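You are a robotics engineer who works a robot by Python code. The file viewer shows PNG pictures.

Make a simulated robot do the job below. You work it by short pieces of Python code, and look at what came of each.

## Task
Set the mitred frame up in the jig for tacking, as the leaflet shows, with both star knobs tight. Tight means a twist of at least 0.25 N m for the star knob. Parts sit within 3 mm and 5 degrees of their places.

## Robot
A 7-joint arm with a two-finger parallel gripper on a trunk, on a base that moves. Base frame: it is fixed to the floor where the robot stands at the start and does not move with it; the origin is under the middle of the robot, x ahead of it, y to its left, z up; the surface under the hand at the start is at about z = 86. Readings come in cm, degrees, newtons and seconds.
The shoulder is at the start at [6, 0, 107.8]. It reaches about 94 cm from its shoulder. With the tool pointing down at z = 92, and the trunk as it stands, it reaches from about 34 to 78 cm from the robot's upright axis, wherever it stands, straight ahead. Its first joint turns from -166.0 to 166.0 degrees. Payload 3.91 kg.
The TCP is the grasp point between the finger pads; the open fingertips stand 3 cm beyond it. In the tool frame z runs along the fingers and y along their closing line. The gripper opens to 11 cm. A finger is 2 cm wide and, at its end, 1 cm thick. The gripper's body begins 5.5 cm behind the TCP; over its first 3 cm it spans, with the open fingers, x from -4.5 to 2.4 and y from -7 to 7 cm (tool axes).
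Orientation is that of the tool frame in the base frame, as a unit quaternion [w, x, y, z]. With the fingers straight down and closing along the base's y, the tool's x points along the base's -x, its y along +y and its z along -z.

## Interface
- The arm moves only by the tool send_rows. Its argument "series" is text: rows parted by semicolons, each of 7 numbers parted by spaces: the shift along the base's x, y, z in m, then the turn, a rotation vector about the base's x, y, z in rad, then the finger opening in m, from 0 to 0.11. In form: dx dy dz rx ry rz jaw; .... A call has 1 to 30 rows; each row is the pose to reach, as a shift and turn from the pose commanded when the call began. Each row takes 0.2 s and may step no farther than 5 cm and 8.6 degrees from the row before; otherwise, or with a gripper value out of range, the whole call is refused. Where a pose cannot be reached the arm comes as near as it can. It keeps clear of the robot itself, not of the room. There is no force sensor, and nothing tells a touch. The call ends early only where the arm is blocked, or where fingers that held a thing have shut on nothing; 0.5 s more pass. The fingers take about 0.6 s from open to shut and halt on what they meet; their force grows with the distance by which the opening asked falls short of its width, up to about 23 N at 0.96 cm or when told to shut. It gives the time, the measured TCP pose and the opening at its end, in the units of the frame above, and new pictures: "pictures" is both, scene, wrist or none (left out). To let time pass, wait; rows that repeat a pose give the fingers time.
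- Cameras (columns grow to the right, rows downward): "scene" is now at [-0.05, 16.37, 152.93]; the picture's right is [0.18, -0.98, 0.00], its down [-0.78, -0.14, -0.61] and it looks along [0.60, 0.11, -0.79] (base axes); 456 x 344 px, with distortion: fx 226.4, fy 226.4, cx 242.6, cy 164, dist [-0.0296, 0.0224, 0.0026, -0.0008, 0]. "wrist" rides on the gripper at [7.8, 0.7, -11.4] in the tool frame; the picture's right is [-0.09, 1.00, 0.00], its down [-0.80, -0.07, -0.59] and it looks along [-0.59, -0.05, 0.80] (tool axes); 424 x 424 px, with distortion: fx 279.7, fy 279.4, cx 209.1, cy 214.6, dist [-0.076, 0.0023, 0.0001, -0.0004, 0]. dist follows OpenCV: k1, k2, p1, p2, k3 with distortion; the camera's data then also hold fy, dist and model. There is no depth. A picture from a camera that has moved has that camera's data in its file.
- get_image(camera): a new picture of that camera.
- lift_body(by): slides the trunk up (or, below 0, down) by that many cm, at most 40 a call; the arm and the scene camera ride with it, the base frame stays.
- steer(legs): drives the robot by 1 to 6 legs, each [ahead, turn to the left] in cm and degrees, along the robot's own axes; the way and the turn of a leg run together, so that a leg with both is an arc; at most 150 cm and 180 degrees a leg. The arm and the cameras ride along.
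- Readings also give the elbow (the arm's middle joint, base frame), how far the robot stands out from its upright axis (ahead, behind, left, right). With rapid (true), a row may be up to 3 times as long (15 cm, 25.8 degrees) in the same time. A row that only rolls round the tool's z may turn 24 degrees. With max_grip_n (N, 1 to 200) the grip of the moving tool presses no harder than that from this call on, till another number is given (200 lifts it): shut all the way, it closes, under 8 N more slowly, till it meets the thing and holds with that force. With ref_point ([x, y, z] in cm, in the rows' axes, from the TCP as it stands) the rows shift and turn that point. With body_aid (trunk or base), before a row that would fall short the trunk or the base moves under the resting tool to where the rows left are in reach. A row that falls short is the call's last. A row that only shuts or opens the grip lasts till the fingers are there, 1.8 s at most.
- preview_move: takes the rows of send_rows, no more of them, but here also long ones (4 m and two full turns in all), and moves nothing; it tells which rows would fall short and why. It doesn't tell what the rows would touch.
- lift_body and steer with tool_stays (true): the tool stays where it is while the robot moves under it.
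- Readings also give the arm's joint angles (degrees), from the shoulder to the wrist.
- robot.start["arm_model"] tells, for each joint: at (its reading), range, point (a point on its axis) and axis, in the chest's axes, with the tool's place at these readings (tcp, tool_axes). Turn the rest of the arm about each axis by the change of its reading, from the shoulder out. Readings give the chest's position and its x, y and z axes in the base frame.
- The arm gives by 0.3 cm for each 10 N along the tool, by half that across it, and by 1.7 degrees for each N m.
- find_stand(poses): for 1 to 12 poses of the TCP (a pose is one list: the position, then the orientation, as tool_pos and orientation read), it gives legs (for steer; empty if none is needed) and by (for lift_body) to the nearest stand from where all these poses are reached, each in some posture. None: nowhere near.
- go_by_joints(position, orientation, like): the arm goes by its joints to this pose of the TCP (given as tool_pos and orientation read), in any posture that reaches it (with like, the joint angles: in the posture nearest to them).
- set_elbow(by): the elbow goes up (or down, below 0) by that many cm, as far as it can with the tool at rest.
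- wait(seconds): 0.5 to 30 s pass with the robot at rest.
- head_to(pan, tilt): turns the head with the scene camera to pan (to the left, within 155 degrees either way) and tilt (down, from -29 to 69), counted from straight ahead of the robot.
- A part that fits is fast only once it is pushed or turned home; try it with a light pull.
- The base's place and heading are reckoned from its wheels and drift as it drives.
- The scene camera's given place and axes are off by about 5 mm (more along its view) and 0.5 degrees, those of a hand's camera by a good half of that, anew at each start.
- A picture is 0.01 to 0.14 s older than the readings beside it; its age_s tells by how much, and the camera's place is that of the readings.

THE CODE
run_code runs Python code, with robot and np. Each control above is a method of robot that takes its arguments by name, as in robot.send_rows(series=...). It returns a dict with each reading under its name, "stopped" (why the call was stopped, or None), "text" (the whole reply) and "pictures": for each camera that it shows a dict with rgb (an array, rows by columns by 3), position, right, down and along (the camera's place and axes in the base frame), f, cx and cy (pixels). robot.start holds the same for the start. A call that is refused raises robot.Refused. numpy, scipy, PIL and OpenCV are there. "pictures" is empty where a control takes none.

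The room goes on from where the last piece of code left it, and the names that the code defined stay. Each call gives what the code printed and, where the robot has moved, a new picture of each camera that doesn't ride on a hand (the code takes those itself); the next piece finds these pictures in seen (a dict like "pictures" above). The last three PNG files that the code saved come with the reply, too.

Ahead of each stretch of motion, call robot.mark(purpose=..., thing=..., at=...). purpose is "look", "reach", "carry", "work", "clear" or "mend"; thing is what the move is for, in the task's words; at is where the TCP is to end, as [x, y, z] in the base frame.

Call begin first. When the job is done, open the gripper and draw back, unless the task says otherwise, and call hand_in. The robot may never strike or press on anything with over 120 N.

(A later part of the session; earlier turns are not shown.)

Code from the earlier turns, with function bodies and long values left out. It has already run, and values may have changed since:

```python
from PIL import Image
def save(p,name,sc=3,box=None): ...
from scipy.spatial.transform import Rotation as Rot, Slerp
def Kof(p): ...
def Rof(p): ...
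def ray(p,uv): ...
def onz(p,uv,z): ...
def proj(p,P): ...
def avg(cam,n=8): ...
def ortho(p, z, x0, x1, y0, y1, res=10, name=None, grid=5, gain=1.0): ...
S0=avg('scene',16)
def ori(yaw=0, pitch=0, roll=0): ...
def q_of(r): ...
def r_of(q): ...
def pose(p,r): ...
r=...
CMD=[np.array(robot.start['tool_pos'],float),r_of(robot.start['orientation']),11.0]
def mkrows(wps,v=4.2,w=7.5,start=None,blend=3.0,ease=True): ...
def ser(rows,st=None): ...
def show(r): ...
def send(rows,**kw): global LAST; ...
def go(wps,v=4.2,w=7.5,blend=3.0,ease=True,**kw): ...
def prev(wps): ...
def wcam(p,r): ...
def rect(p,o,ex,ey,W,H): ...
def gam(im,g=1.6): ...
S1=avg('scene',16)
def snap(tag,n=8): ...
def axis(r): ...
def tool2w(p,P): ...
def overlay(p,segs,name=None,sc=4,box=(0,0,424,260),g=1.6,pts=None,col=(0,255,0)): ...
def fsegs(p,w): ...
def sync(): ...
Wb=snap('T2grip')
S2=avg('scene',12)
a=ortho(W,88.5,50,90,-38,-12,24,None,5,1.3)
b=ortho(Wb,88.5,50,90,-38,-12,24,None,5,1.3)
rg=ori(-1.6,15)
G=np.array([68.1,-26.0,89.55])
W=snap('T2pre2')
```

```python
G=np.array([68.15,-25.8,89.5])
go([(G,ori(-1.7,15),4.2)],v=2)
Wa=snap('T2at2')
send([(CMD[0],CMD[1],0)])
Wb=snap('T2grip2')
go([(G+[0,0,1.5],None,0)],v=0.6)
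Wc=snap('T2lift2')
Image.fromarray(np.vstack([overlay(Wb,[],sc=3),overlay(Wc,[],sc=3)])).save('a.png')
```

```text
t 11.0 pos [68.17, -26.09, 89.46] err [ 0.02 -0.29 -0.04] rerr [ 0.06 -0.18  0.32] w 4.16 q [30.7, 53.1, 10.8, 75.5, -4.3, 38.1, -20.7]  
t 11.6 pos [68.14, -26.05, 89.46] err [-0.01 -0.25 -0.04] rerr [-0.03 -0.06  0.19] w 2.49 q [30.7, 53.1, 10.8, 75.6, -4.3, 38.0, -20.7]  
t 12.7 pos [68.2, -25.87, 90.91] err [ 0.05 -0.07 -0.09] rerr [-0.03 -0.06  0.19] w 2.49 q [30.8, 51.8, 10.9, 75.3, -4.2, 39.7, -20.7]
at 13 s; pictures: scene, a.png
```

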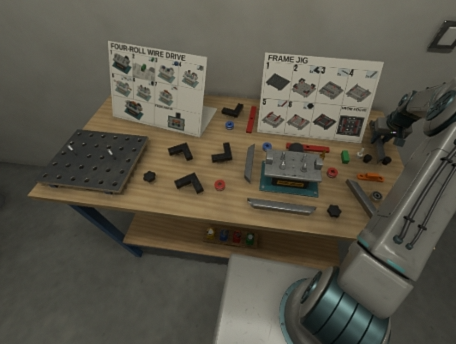

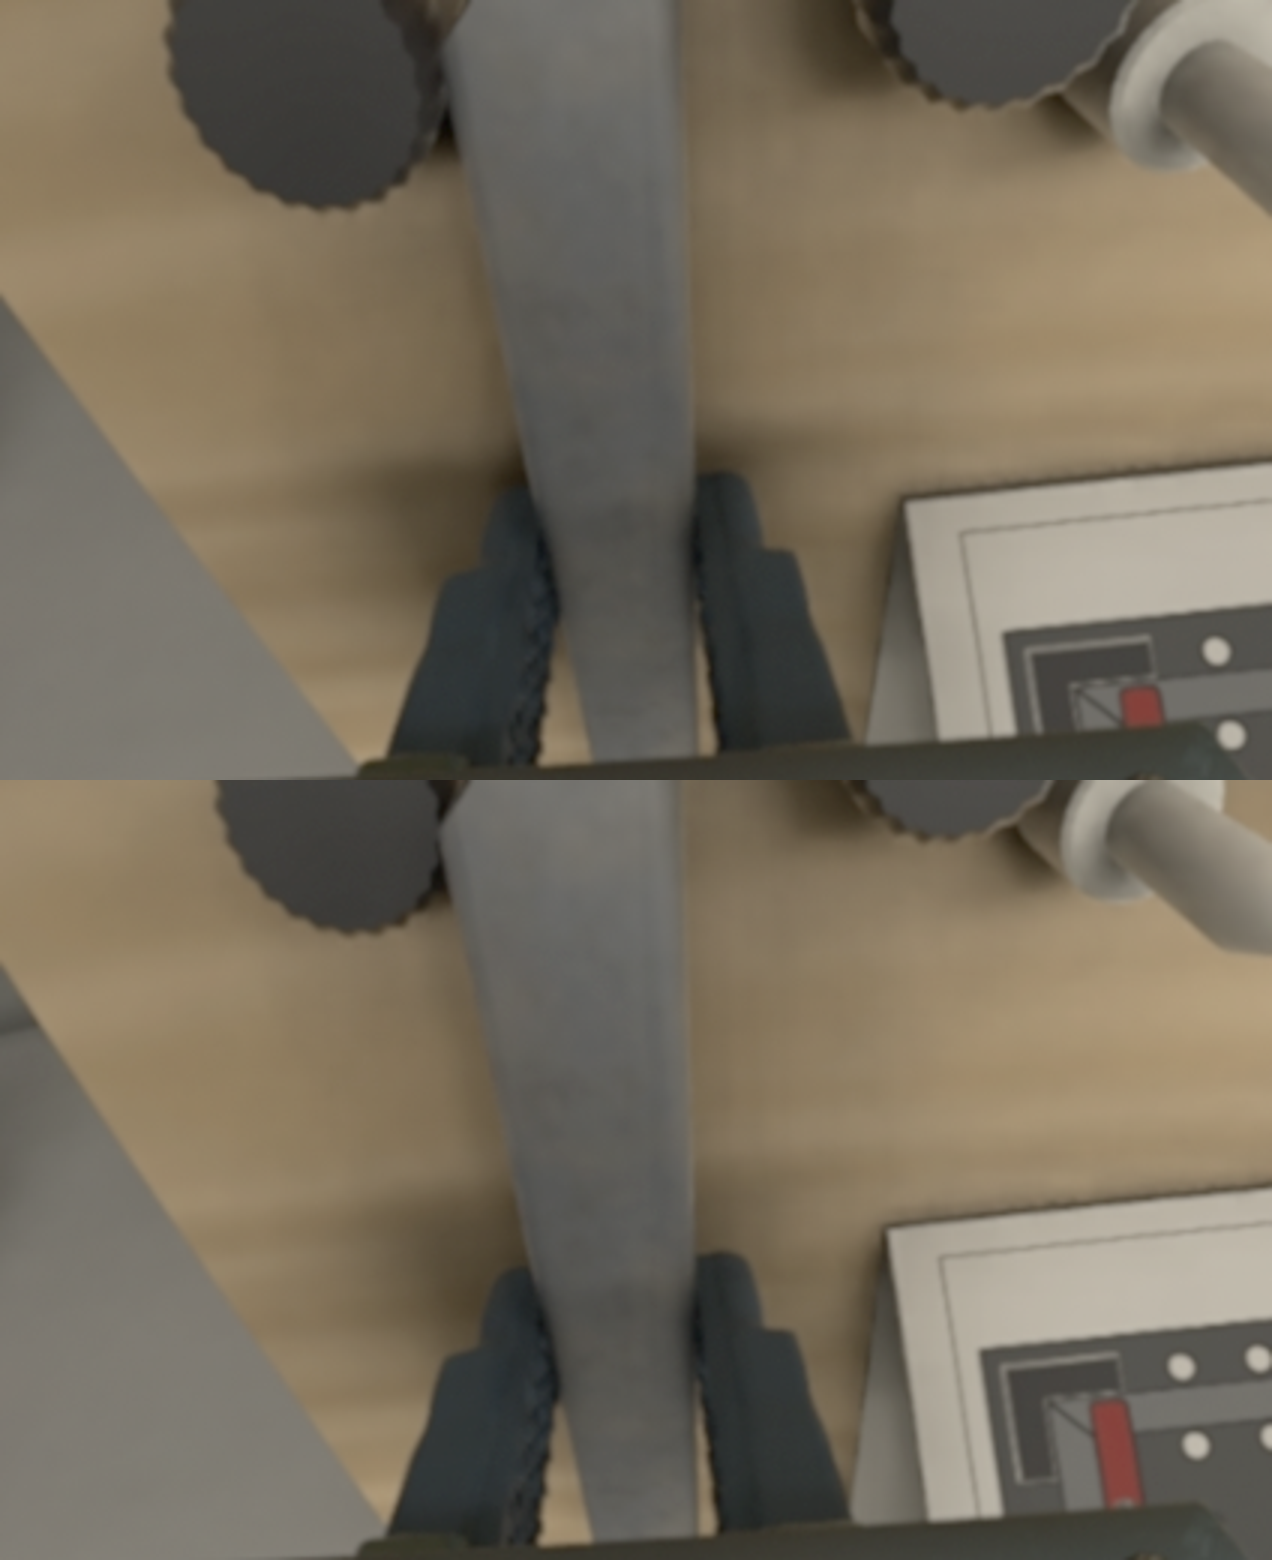

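```python
T2z=89.46
robot.mark(purpose='carry',thing='long mitred tube',at=[47,-6,104])
go([(G+[0,0,4.0],None,0)],v=0.6,blend=5)
Wd=snap('T2lift3')
Image.fromarray(np.vstack([overlay(Wc,[],sc=3),overlay(Wd,[],sc=3)])).save('a.png')
```

```text
t 14.4 pos [68.11, -25.99, 93.57] err [-0.04 -0.19  0.07] rerr [-0.15 -0.06  0.18] w 2.49 q [30.9, 49.7, 11.1, 74.7, -3.9, 42.3, -20.7]
at 14 s; pictures: scene, a.png
```

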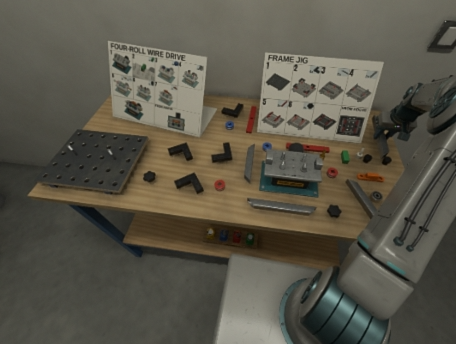

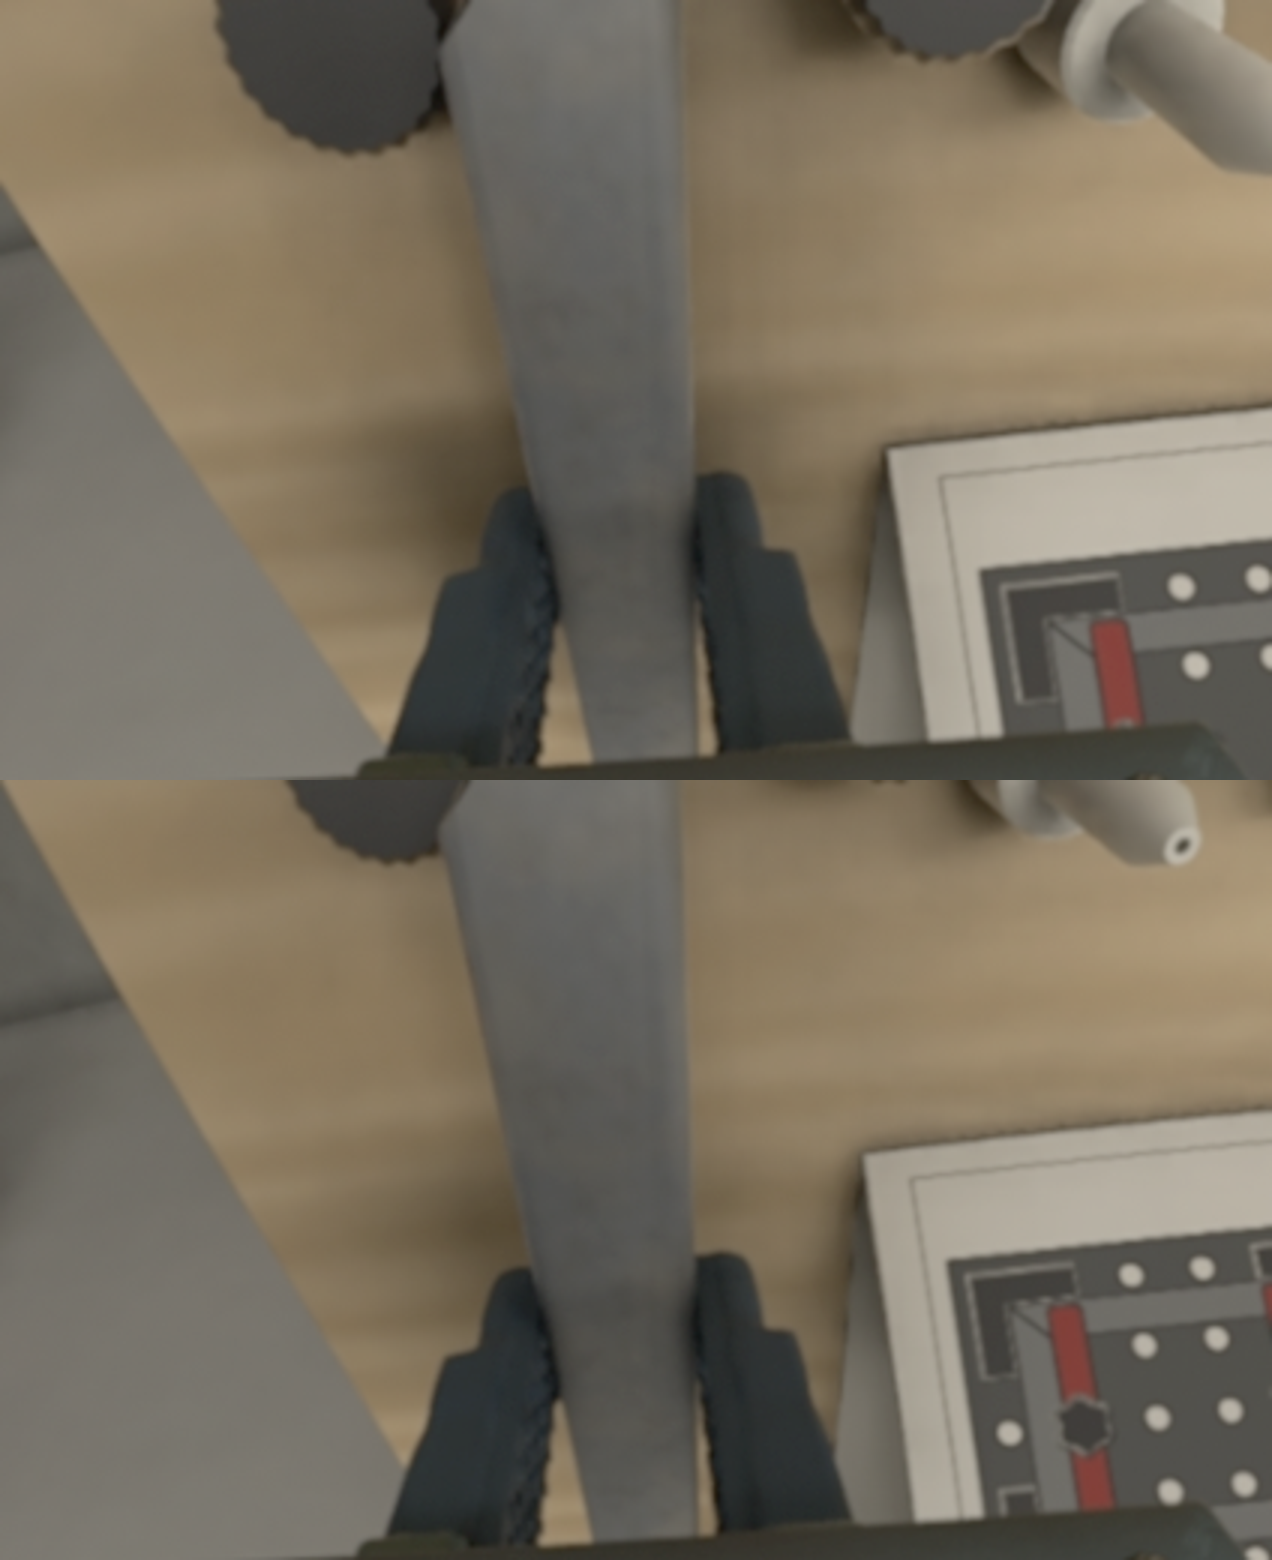

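```python
robot.mark(purpose='carry',thing='long mitred tube',at=[46,26,106])
go([(G+[-2,0,11],None,0,2),((54,-19,106),ori(8,15),0,3),((46,26,106),ori(45,15),0,3.5)],blend=6)
W=snap('T2carry')
S2=avg('scene',12)
robot.mark(purpose='look',thing='floor beside the bench',at=[46,26,106])
r=robot.head_to(pan=115,tilt=66);print(r['text'])
H1=avg('scene',6)
save(gam(H1['rgb'],1.3),'a.png',2.5);overlay(W,[],'b.png',3);save(S2,'c.png',2.5)
```

```text
t 19.8 pos [46.08, 25.95, 106.06] err [ 0.08 -0.05  0.06] rerr [ 0.03 -0.04 -0.05] w 2.49 q [0.5, 15.8, 37.1, 114.1, -10.8, 38.8, -3.1]  
time: 22.0
tool_pos: [46.1, 25.96, 106.06]
orientation: [0.121, -0.378, 0.916, 0.05]
width: 2.49
joint angles: [0.5, 15.8, 37.0, 114.0, -10.8, 38.8, -3.1]
elbow: [19.38, 2.19, 143.91]
trunk travel left (down, up): [-52.3, 8.7]
robot x, y, heading: [-0.17, 0.31, -0.0]
stands out: [50.6, 25.0, 30.5, 25.8]
chest position: [0.11, 0.02, 107.74]
chest axes: [[1.0, 0.0, -0.0002], [0.0, 1.0, -0.0002], [0.0002, 0.0002, 1.0]]
head pan, tilt: [115.0, 66.0]
at 22 s; pictures: scene, a.png, b.png, c.png
```

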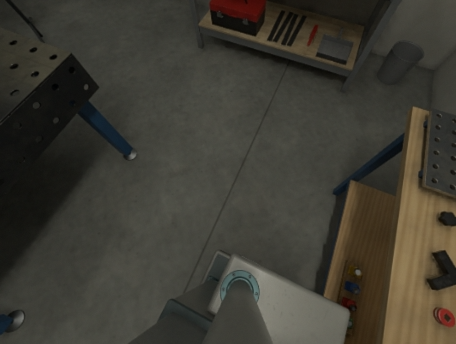

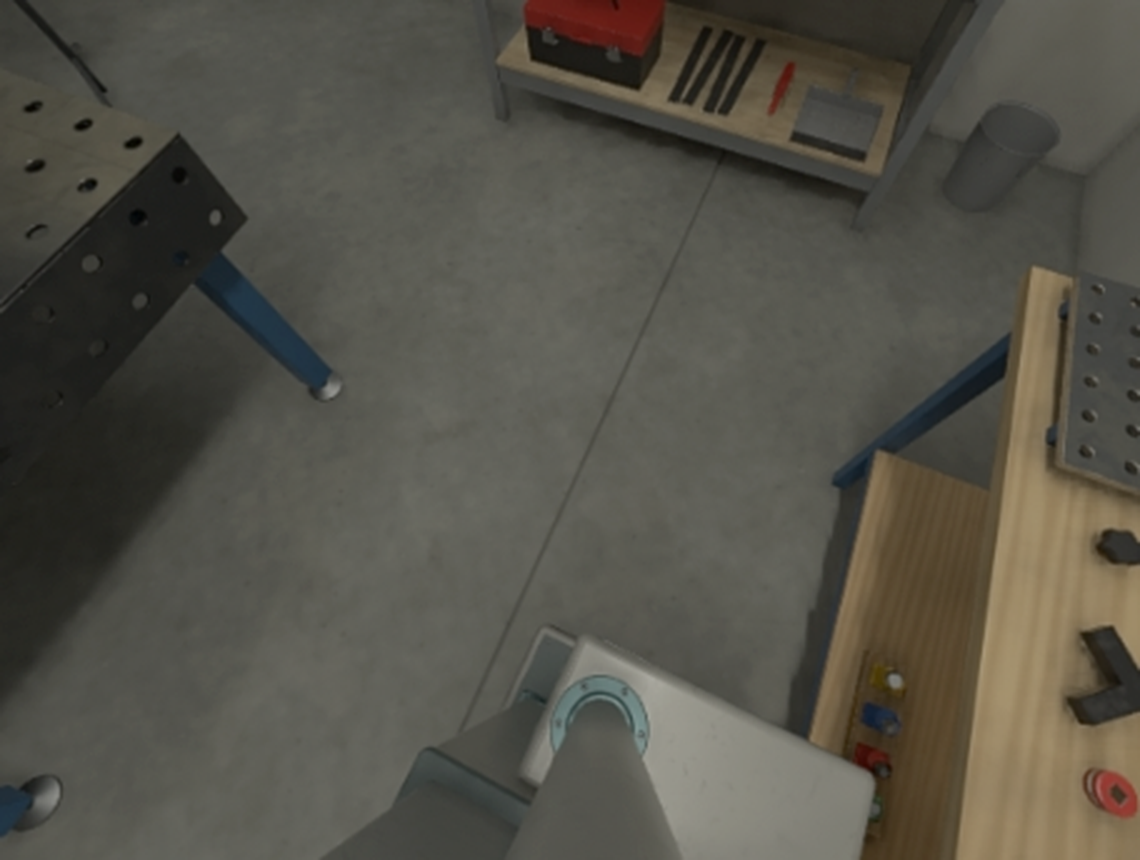

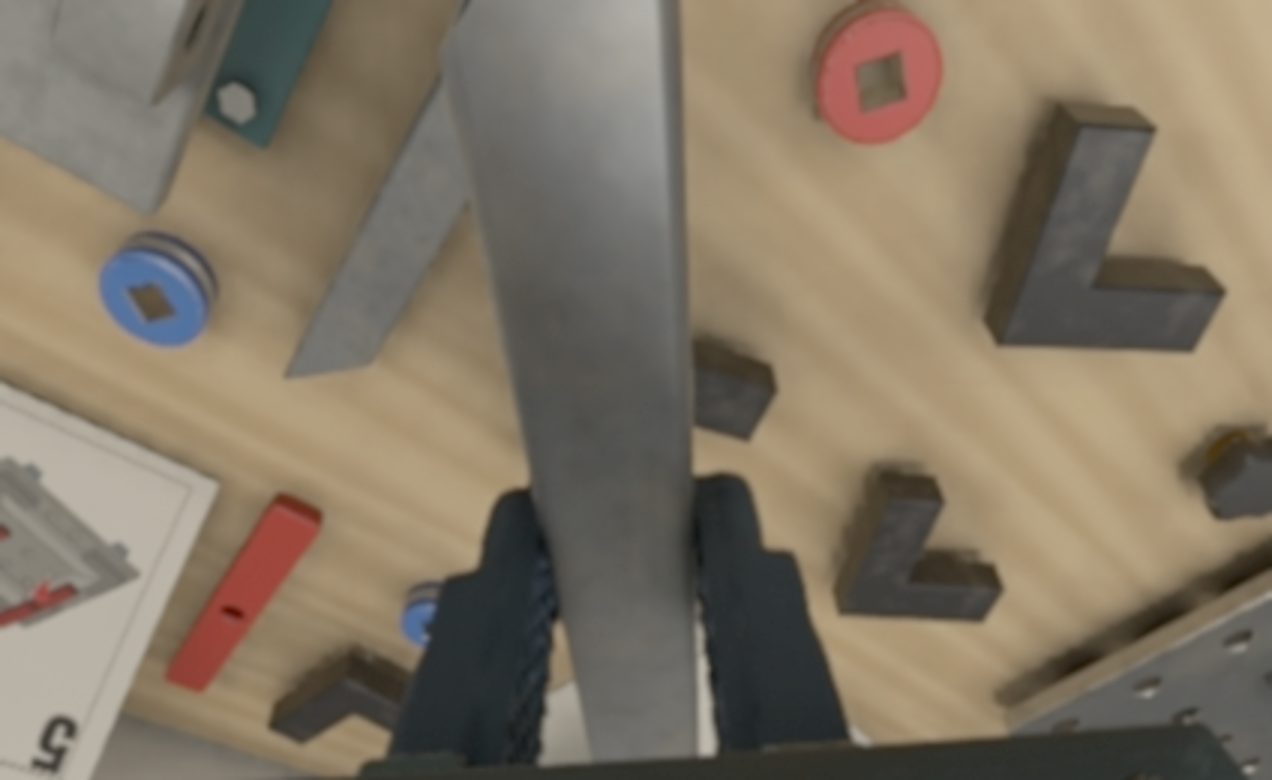

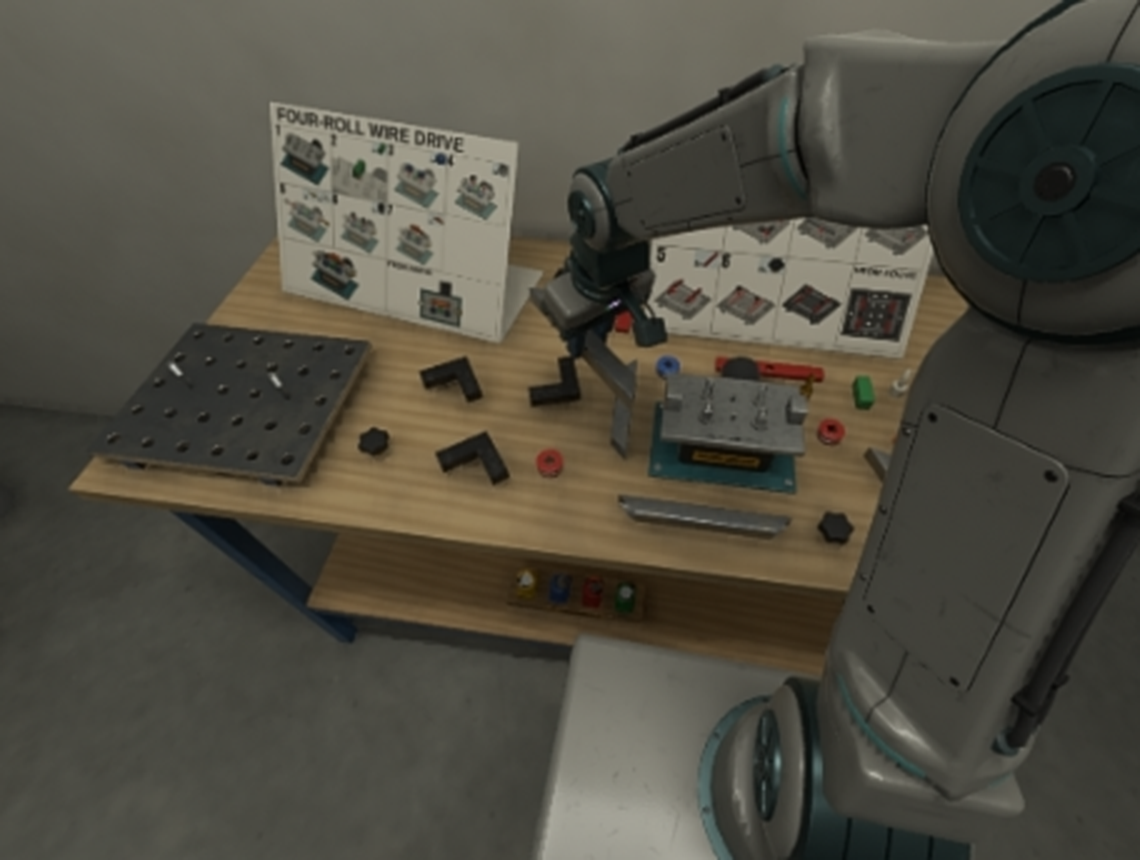

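```python
print(H1['position'])
f=lambda L:np.array(L)/2.5-.5
print('feet',onz(H1,f([(325,388),(40,800),(838,484),(502,118),(858,226)]),0))
for z in (75,85,90): print('weld table',z,onz(H1,f([(180,133),(0,305)]),z),onz(H1,f([(246,217),(10,485)]),z-20))
for z in (15,25,35): print('base corner',z,onz(H1,f([(543,625),(507,705)]),z))
for z in (70,76,82,88): print('trunk',z,onz(H1,f([(584,634),(875,778),(520,775)]),z),onz(S0,[(231,254)],z))
print('bench',onz(H1,f([(1031,267),(957,858)]),86))
for z in (20,30): print('shelf',onz(H1,f([(877,451),(810,740)]),z),onz(S0,[(123,241)],z))
```

```text
[-10.2   20.55 151.25]
feet [[-118.8    52.91    0.  ]
 [-113.42  -57.16    0.  ]
 [  28.65   88.68    0.  ]
 [-127.9   176.8     0.  ]
 [  10.21  182.12    0.  ]]
weld table 75 [[-123.63   69.95   75.  ]
 [-121.67   27.24   75.  ]] [[-121.4    68.56   55.  ]
 [-118.08    2.27   55.  ]]
weld table 85 [[-108.75   63.47   85.  ]
 [-107.05   26.36   85.  ]] [[-109.84   63.57   65.  ]
 [-106.88    4.17   65.  ]]
weld table 90 [[-101.31   60.23   90.  ]
 [ -99.74   25.92   90.  ]] [[-104.07   61.08   70.  ]
 [-101.27    5.12   70.  ]]
base corner 15 [[-26.82  21.53  15.  ]
 [-26.34   3.95  15.  ]]
base corner 25 [[-25.6   21.46  25.  ]
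 [-25.16   5.17  25.  ]]
base corner 35 [[-24.38  21.39  35.  ]
 [-23.97   6.38  35.  ]]
trunk 70 [[-14.61  22.45  70.  ]
 [ 24.99  22.69  70.  ]
 [-14.65   4.62  70.  ]] [[22.89 24.66 70.  ]]
trunk 76 [[-14.28  22.31  76.  ]
 [ 22.39  22.53  76.  ]
 [-14.33   5.8   76.  ]] [[21.23 24.06 76.  ]]
trunk 82 [[-13.96  22.17  82.  ]
 [ 19.79  22.37  82.  ]
 [-14.     6.97  82.  ]] [[19.57 23.46 82.  ]]
trunk 88 [[-13.63  22.03  88.  ]
 [ 17.19  22.22  88.  ]
 [-13.67   8.15  88.  ]] [[17.91 22.86 88.  ]]
bench [[23.28 93.56 86.  ]
 [26.5  19.33 86.  ]]
shelf [[30.06 92.04 20.  ]
 [33.04 24.88 20.  ]] [[32.61 94.03 20.  ]]
shelf [[26.99 86.6  30.  ]
 [29.74 24.55 30.  ]] [[30.15 88.19 30.  ]]
at 22 s; pictures: none, as the robot has not moved
```

```python
robot.mark(purpose='carry',thing='long mitred tube',at=[46,26,106])
r=robot.steer(legs=[[-15,0],[0,85],[24,0],[23.5,-83]],tool_stays=True);print(r['text']);LAST=r
STAND=1
robot.mark(purpose='look',thing='jig plate',at=r['tool_pos'])
r=robot.head_to(pan=14,tilt=56);LAST=r;print(r['text'])
W=snap('T2carry2');S3=avg('scene',12)
overlay(W,[],'b.png',2);save(S3,'c.png',3)
```

```text
time: 54.0
tool_pos: [46.87, 27.16, 106.01]
orientation: [0.119, -0.396, 0.909, 0.052]
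width: 2.49
joint angles: [68.0, 9.1, 42.1, 122.3, 10.9, 46.1, -76.6]
elbow: [15.21, 32.17, 144.61]
trunk travel left (down, up): [-52.3, 8.7]
robot x, y, heading: [3.12, 38.87, 4.4]
stands out: [47.4, 25.0, 26.5, 25.8]
chest position: [2.93, 38.71, 107.74]
chest axes: [[0.997, 0.0771, -0.0001], [-0.0771, 0.997, 0.0], [0.0001, 0.0, 1.0]]
head pan, tilt: [115.0, 66.0]
time: 56.2
tool_pos: [46.86, 27.14, 106.01]
orientation: [0.119, -0.396, 0.909, 0.052]
width: 2.49
joint angles: [68.1, 9.1, 42.1, 122.3, 10.9, 46.1, -76.6]
elbow: [15.21, 32.17, 144.61]
trunk travel left (down, up): [-52.3, 8.7]
robot x, y, heading: [3.12, 38.87, 4.4]
stands out: [47.4, 25.0, 26.0, 25.8]
chest position: [2.93, 38.7, 107.74]
chest axes: [[0.997, 0.0771, -0.0002], [-0.0771, 0.997, 0.0], [0.0002, 0.0, 1.0]]
head pan, tilt: [14.0, 56.0]
at 56 s; pictures: scene, b.png, c.png
```

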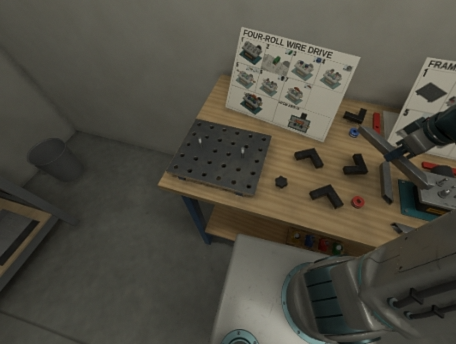

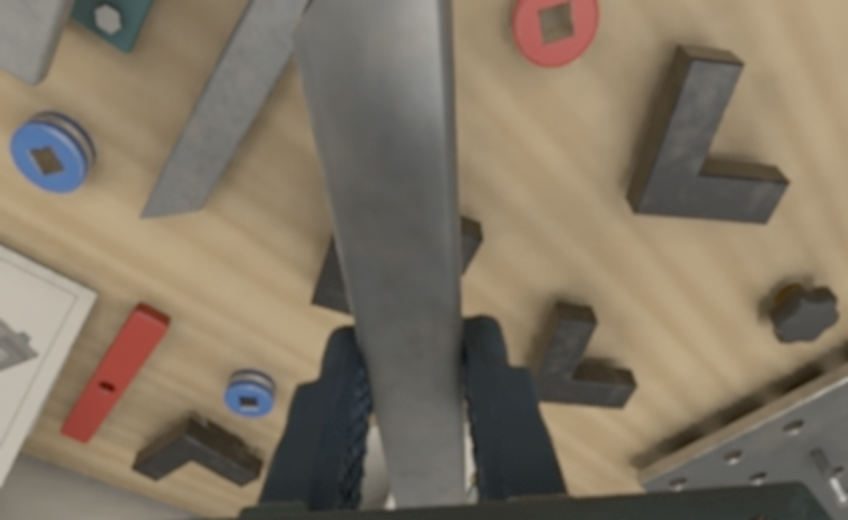

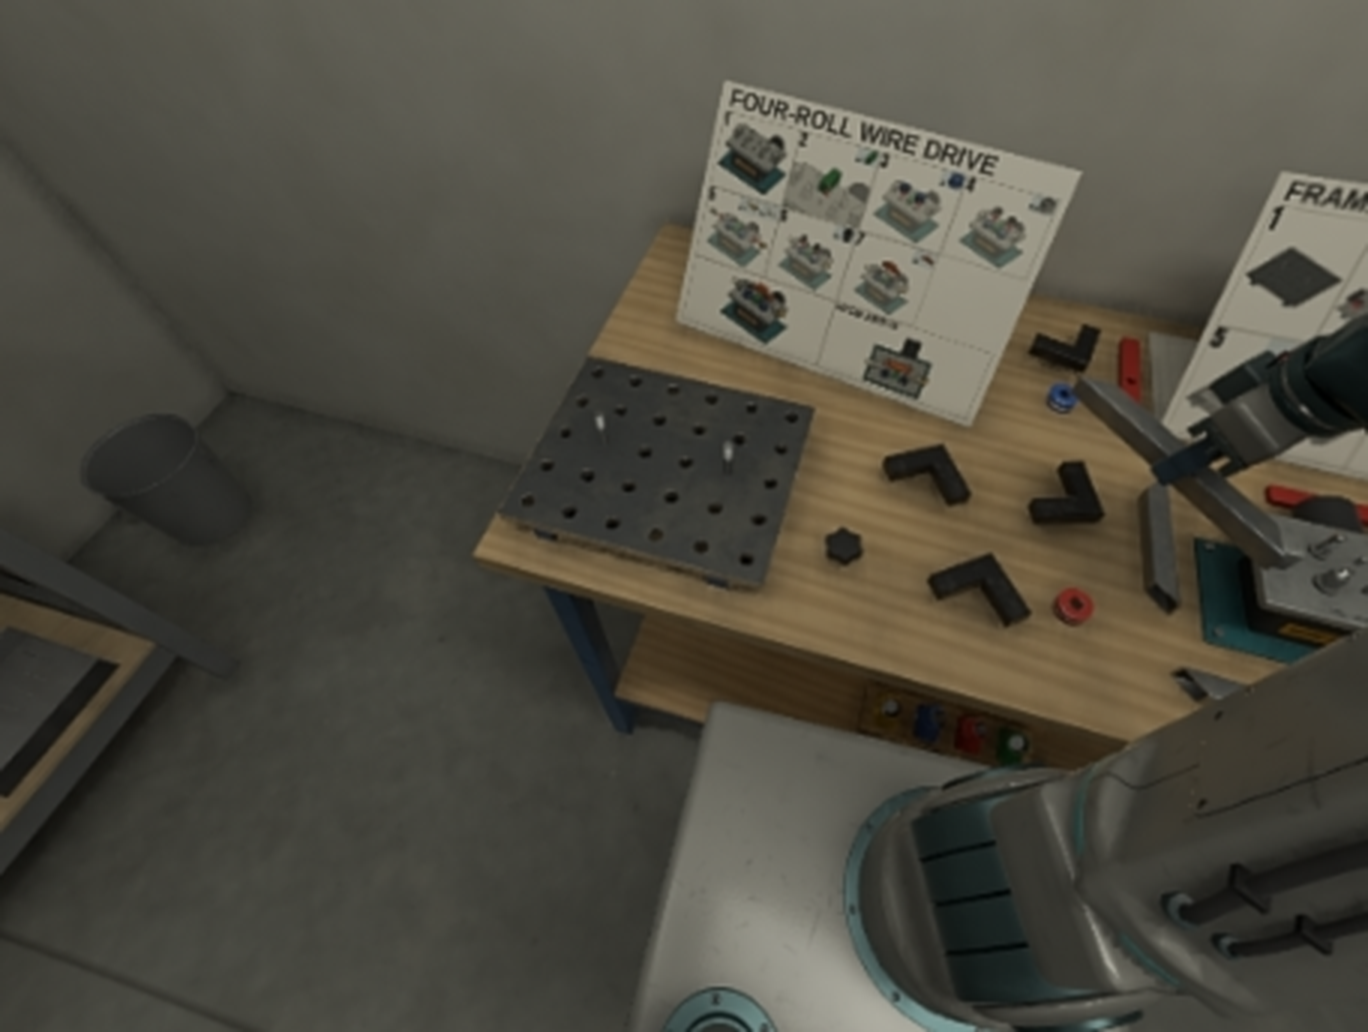

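```python
sync()
ortho(S3,86,20,95,0,105,12,'a.png',5,1.3)
ortho(S3,91,24,60,58,98,26,'b.png',5,1.6)
ortho(W,89,28,88,10,70,18,'c.png',5,1.3);
```

```text
at 56 s; pictures: a.png, b.png, c.png
```

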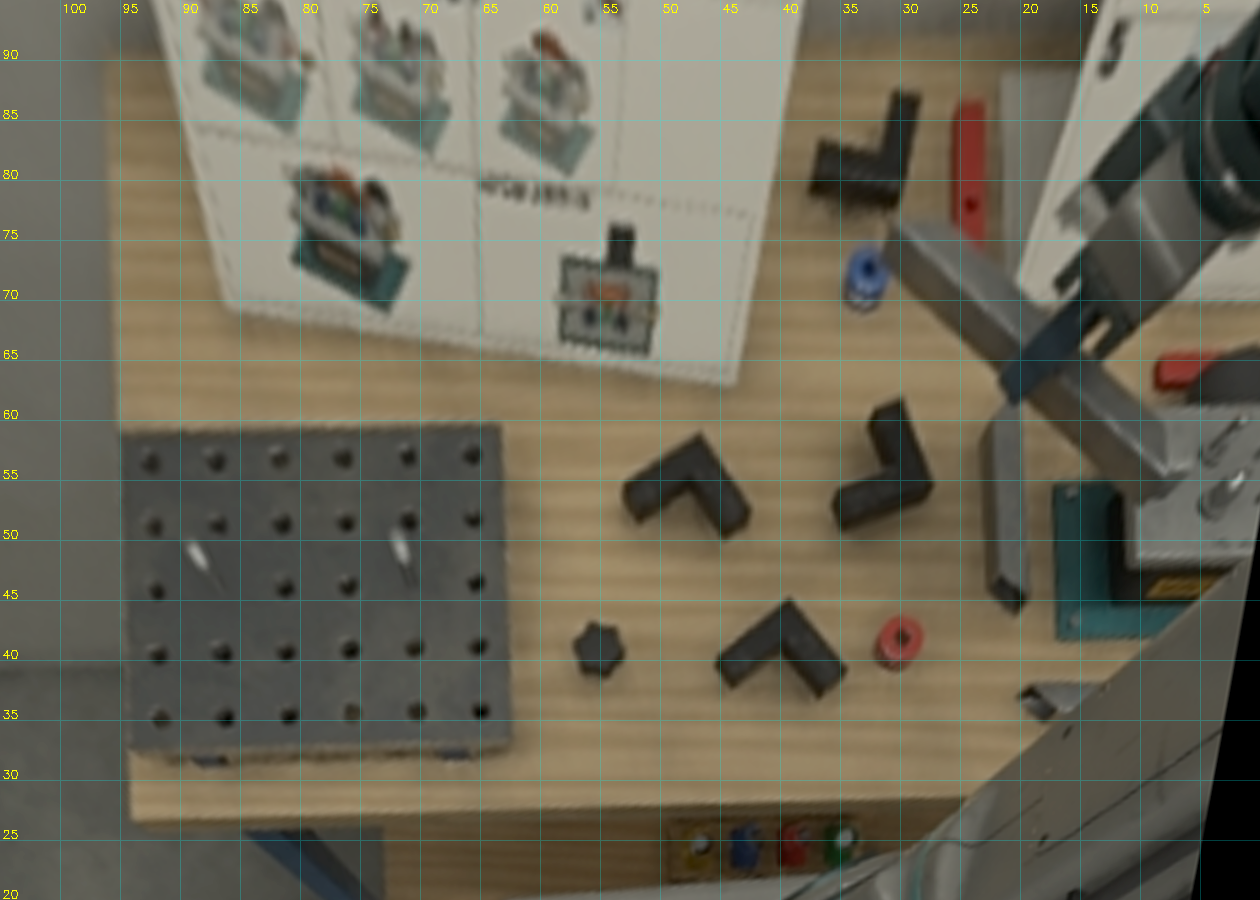

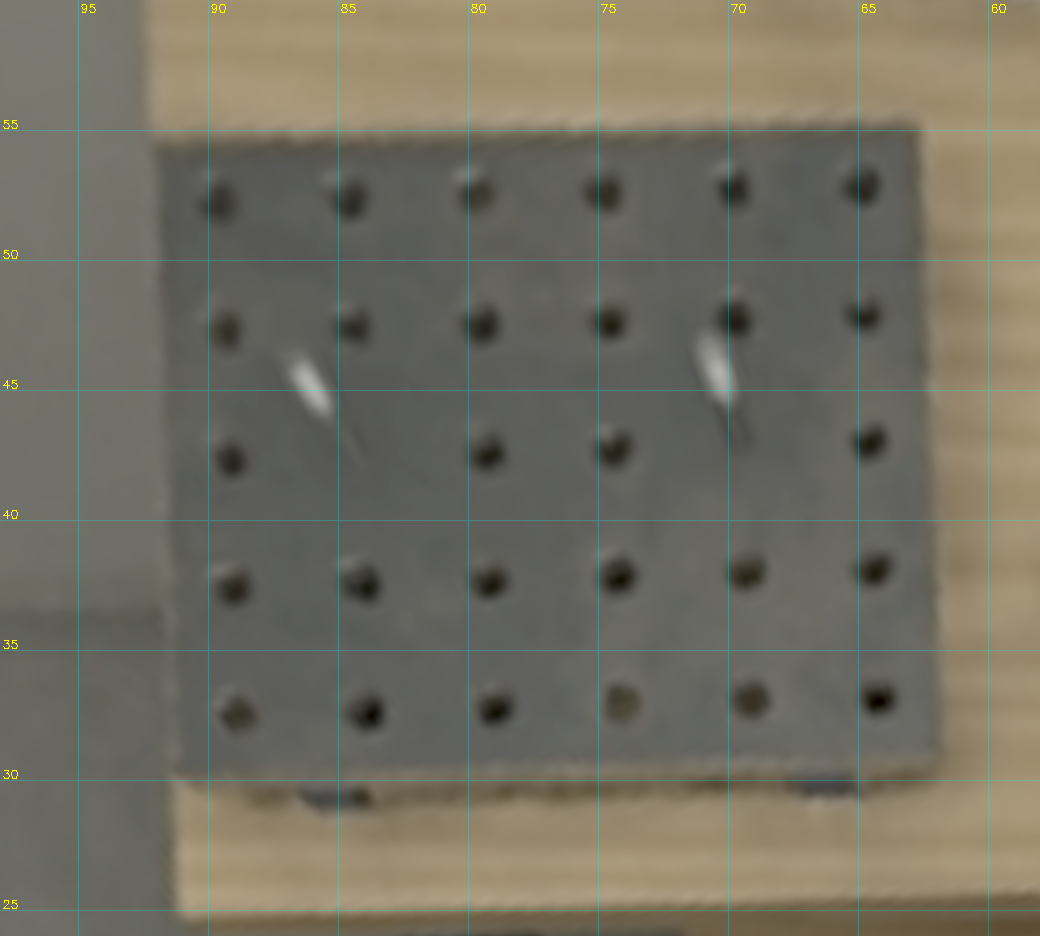

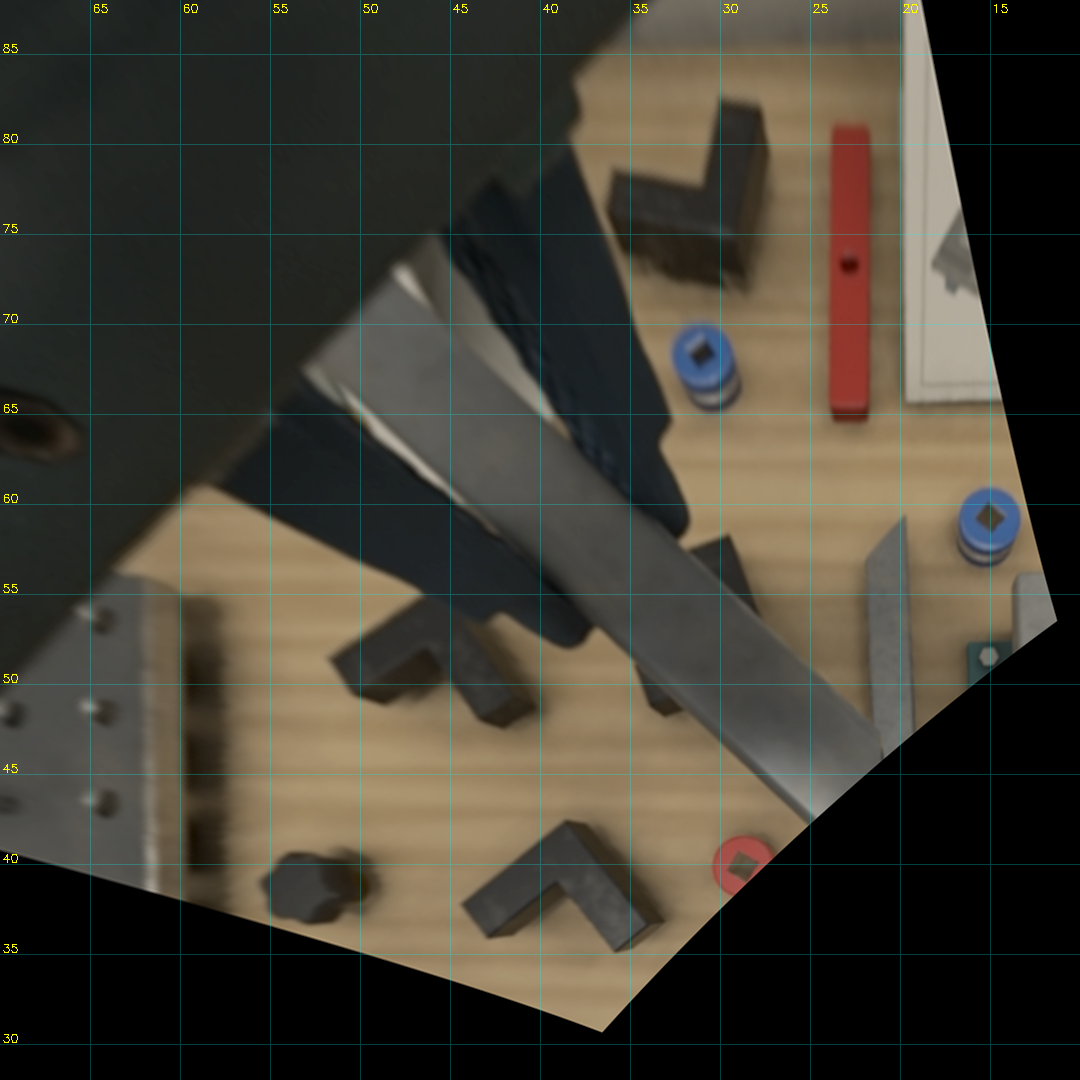

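```python
prev([((54,50,104),ori(70,15)),((60.5,72,96),ori(88,15)),((60.5,72,89.5),ori(88,15))])
robot.mark(purpose='carry',thing='long mitred tube',at=[60.7,72,89.5])
go([((55,52,104),ori(72,15),0,3.6),((60.5,71.5,97),ori(88,15),0,3.2)],blend=6)
W=snap('T2hover')
save(gam(W['rgb'],1.3)[::-1,::-1],'w.png',2.5)
a=ortho(W,90.3,44,76,58,92,22,None,5,1.3);b=ortho(W,86,44,76,58,92,22,None,5,1.3)
Image.fromarray(np.hstack([a,b])).save('a.png')
```

```text
every row is in reach
t 60.1 pos [60.47, 71.58, 96.94] err [-0.03  0.08 -0.06] rerr [-0.21 -0.18 -0.31] w 2.49 q [1.7, 46.5, 39.7, 85.8, -20.6, 48.2, -44.5]
at 60 s; pictures: scene, w.png, a.png
```

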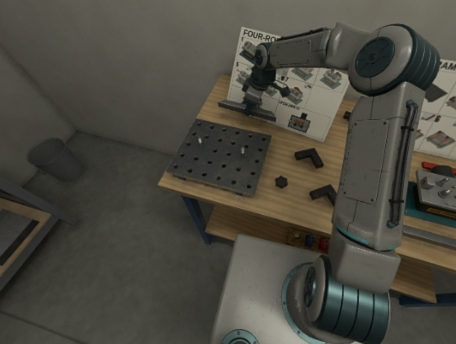

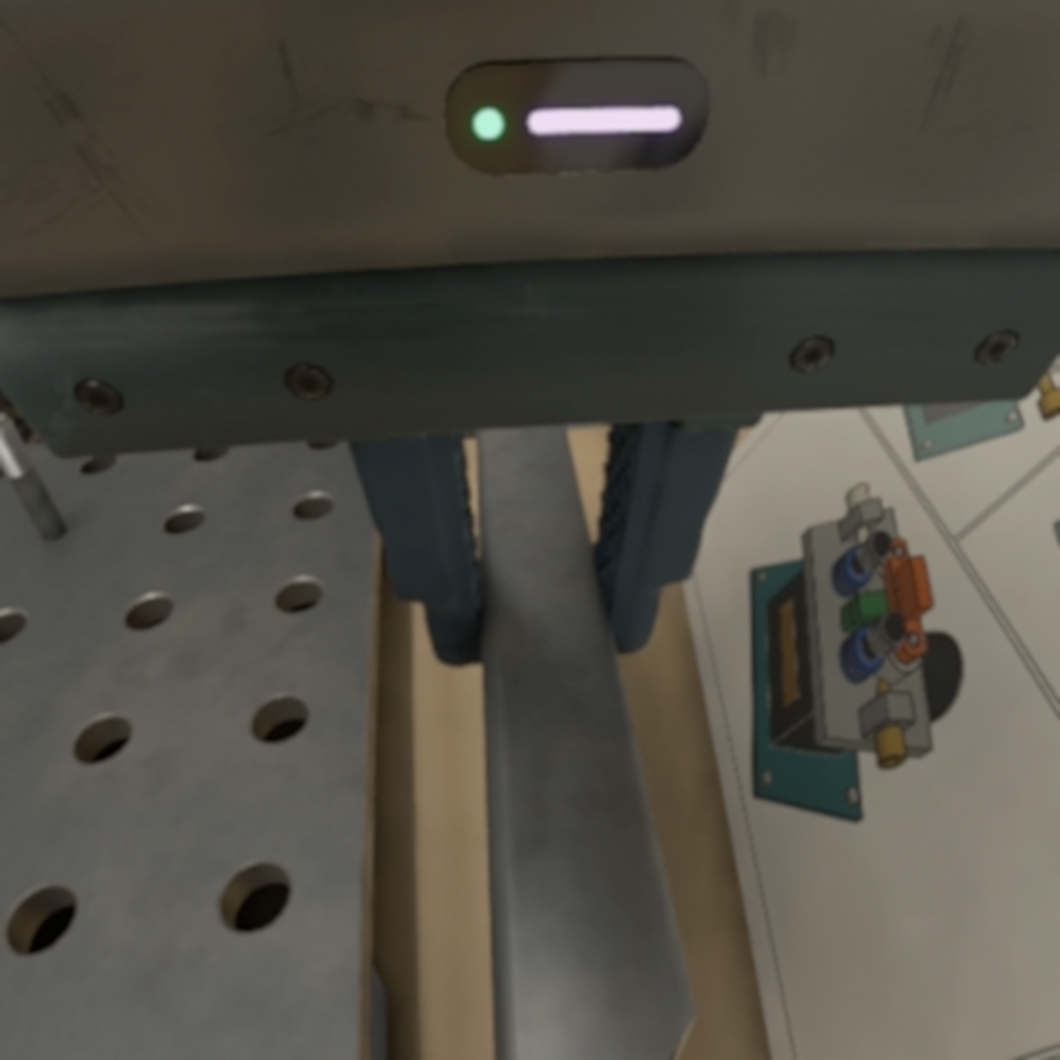

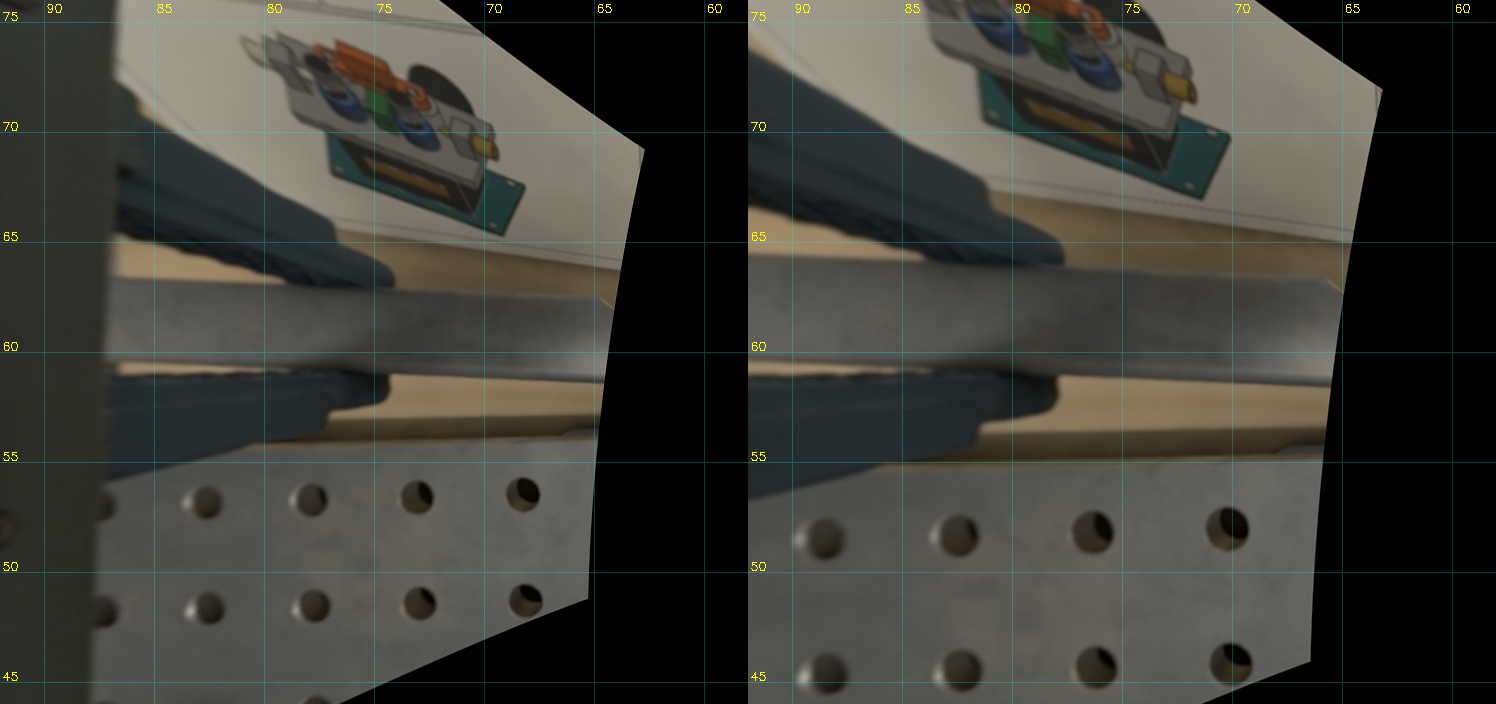

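```python
go([((60.9,72,91),None,0,2.5),((60.9,72,89.45),None,0,0.8)])
Wa=snap('T2down')
robot.mark(purpose='clear',thing='long mitred tube',at=[60.5,70.5,97])
send([(CMD[0],CMD[1],4.2)])
def Lpt(c,phi,a,b):
    f=np.radians(phi);return np.array(c[:2])+a*np.array([np.cos(f),np.sin(f)])+b*np.array([-np.sin(f),np.cos(f)])
gA=Lpt((53.4,46),123,0,2.8)
go([((60.5,70,97.5),ori(86,12),4.2)],v=3.5)
Wb=snap('T2left')
robot.mark(purpose='reach',thing='corner stop',at=[*gA,90.3])
go([((57,60,100),ori(66,6),4.4),((gA[0],gA[1],97),ori(33,0),4.6)])
W=snap('Apre')
overlay(W,[],'w.png',3.5,g=1.8);overlay(Wb,[],'b.png',2.5)
ortho(W,89,42,62,36,56,45,'a.png',1,1.8);
```

```text
t 61.5 pos [60.93, 71.92, 89.4] err [ 0.03 -0.08 -0.05] rerr [-0.29 -0.19  0.34] w 2.49 q [-0.9, 53.4, 36.1, 85.7, -23.5, 41.4, -44.3]  
t 62.1 pos [60.93, 71.9, 89.42] err [ 0.03 -0.1  -0.03] rerr [-0.22 -0.26  0.25] w 4.18 q [-0.8, 53.4, 36.1, 85.7, -23.5, 41.3, -44.4]  
t 63.3 pos [60.55, 69.7, 97.66] err [ 0.05 -0.3   0.16] rerr [0.19 0.07 0.18] w 4.18 q [1.6, 44.6, 37.8, 86.4, -20.3, 50.1, -43.7]  
t 65.7 pos [50.76, 44.65, 97.1] err [-0.29  0.17  0.1 ] rerr [ 0.07 -0.22  0.1 ] w 4.5 q [16.4, 22.0, 22.7, 119.6, -12.8, 40.5, -14.1]
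at 66 s; pictures: scene, w.png, b.png, a.png
```

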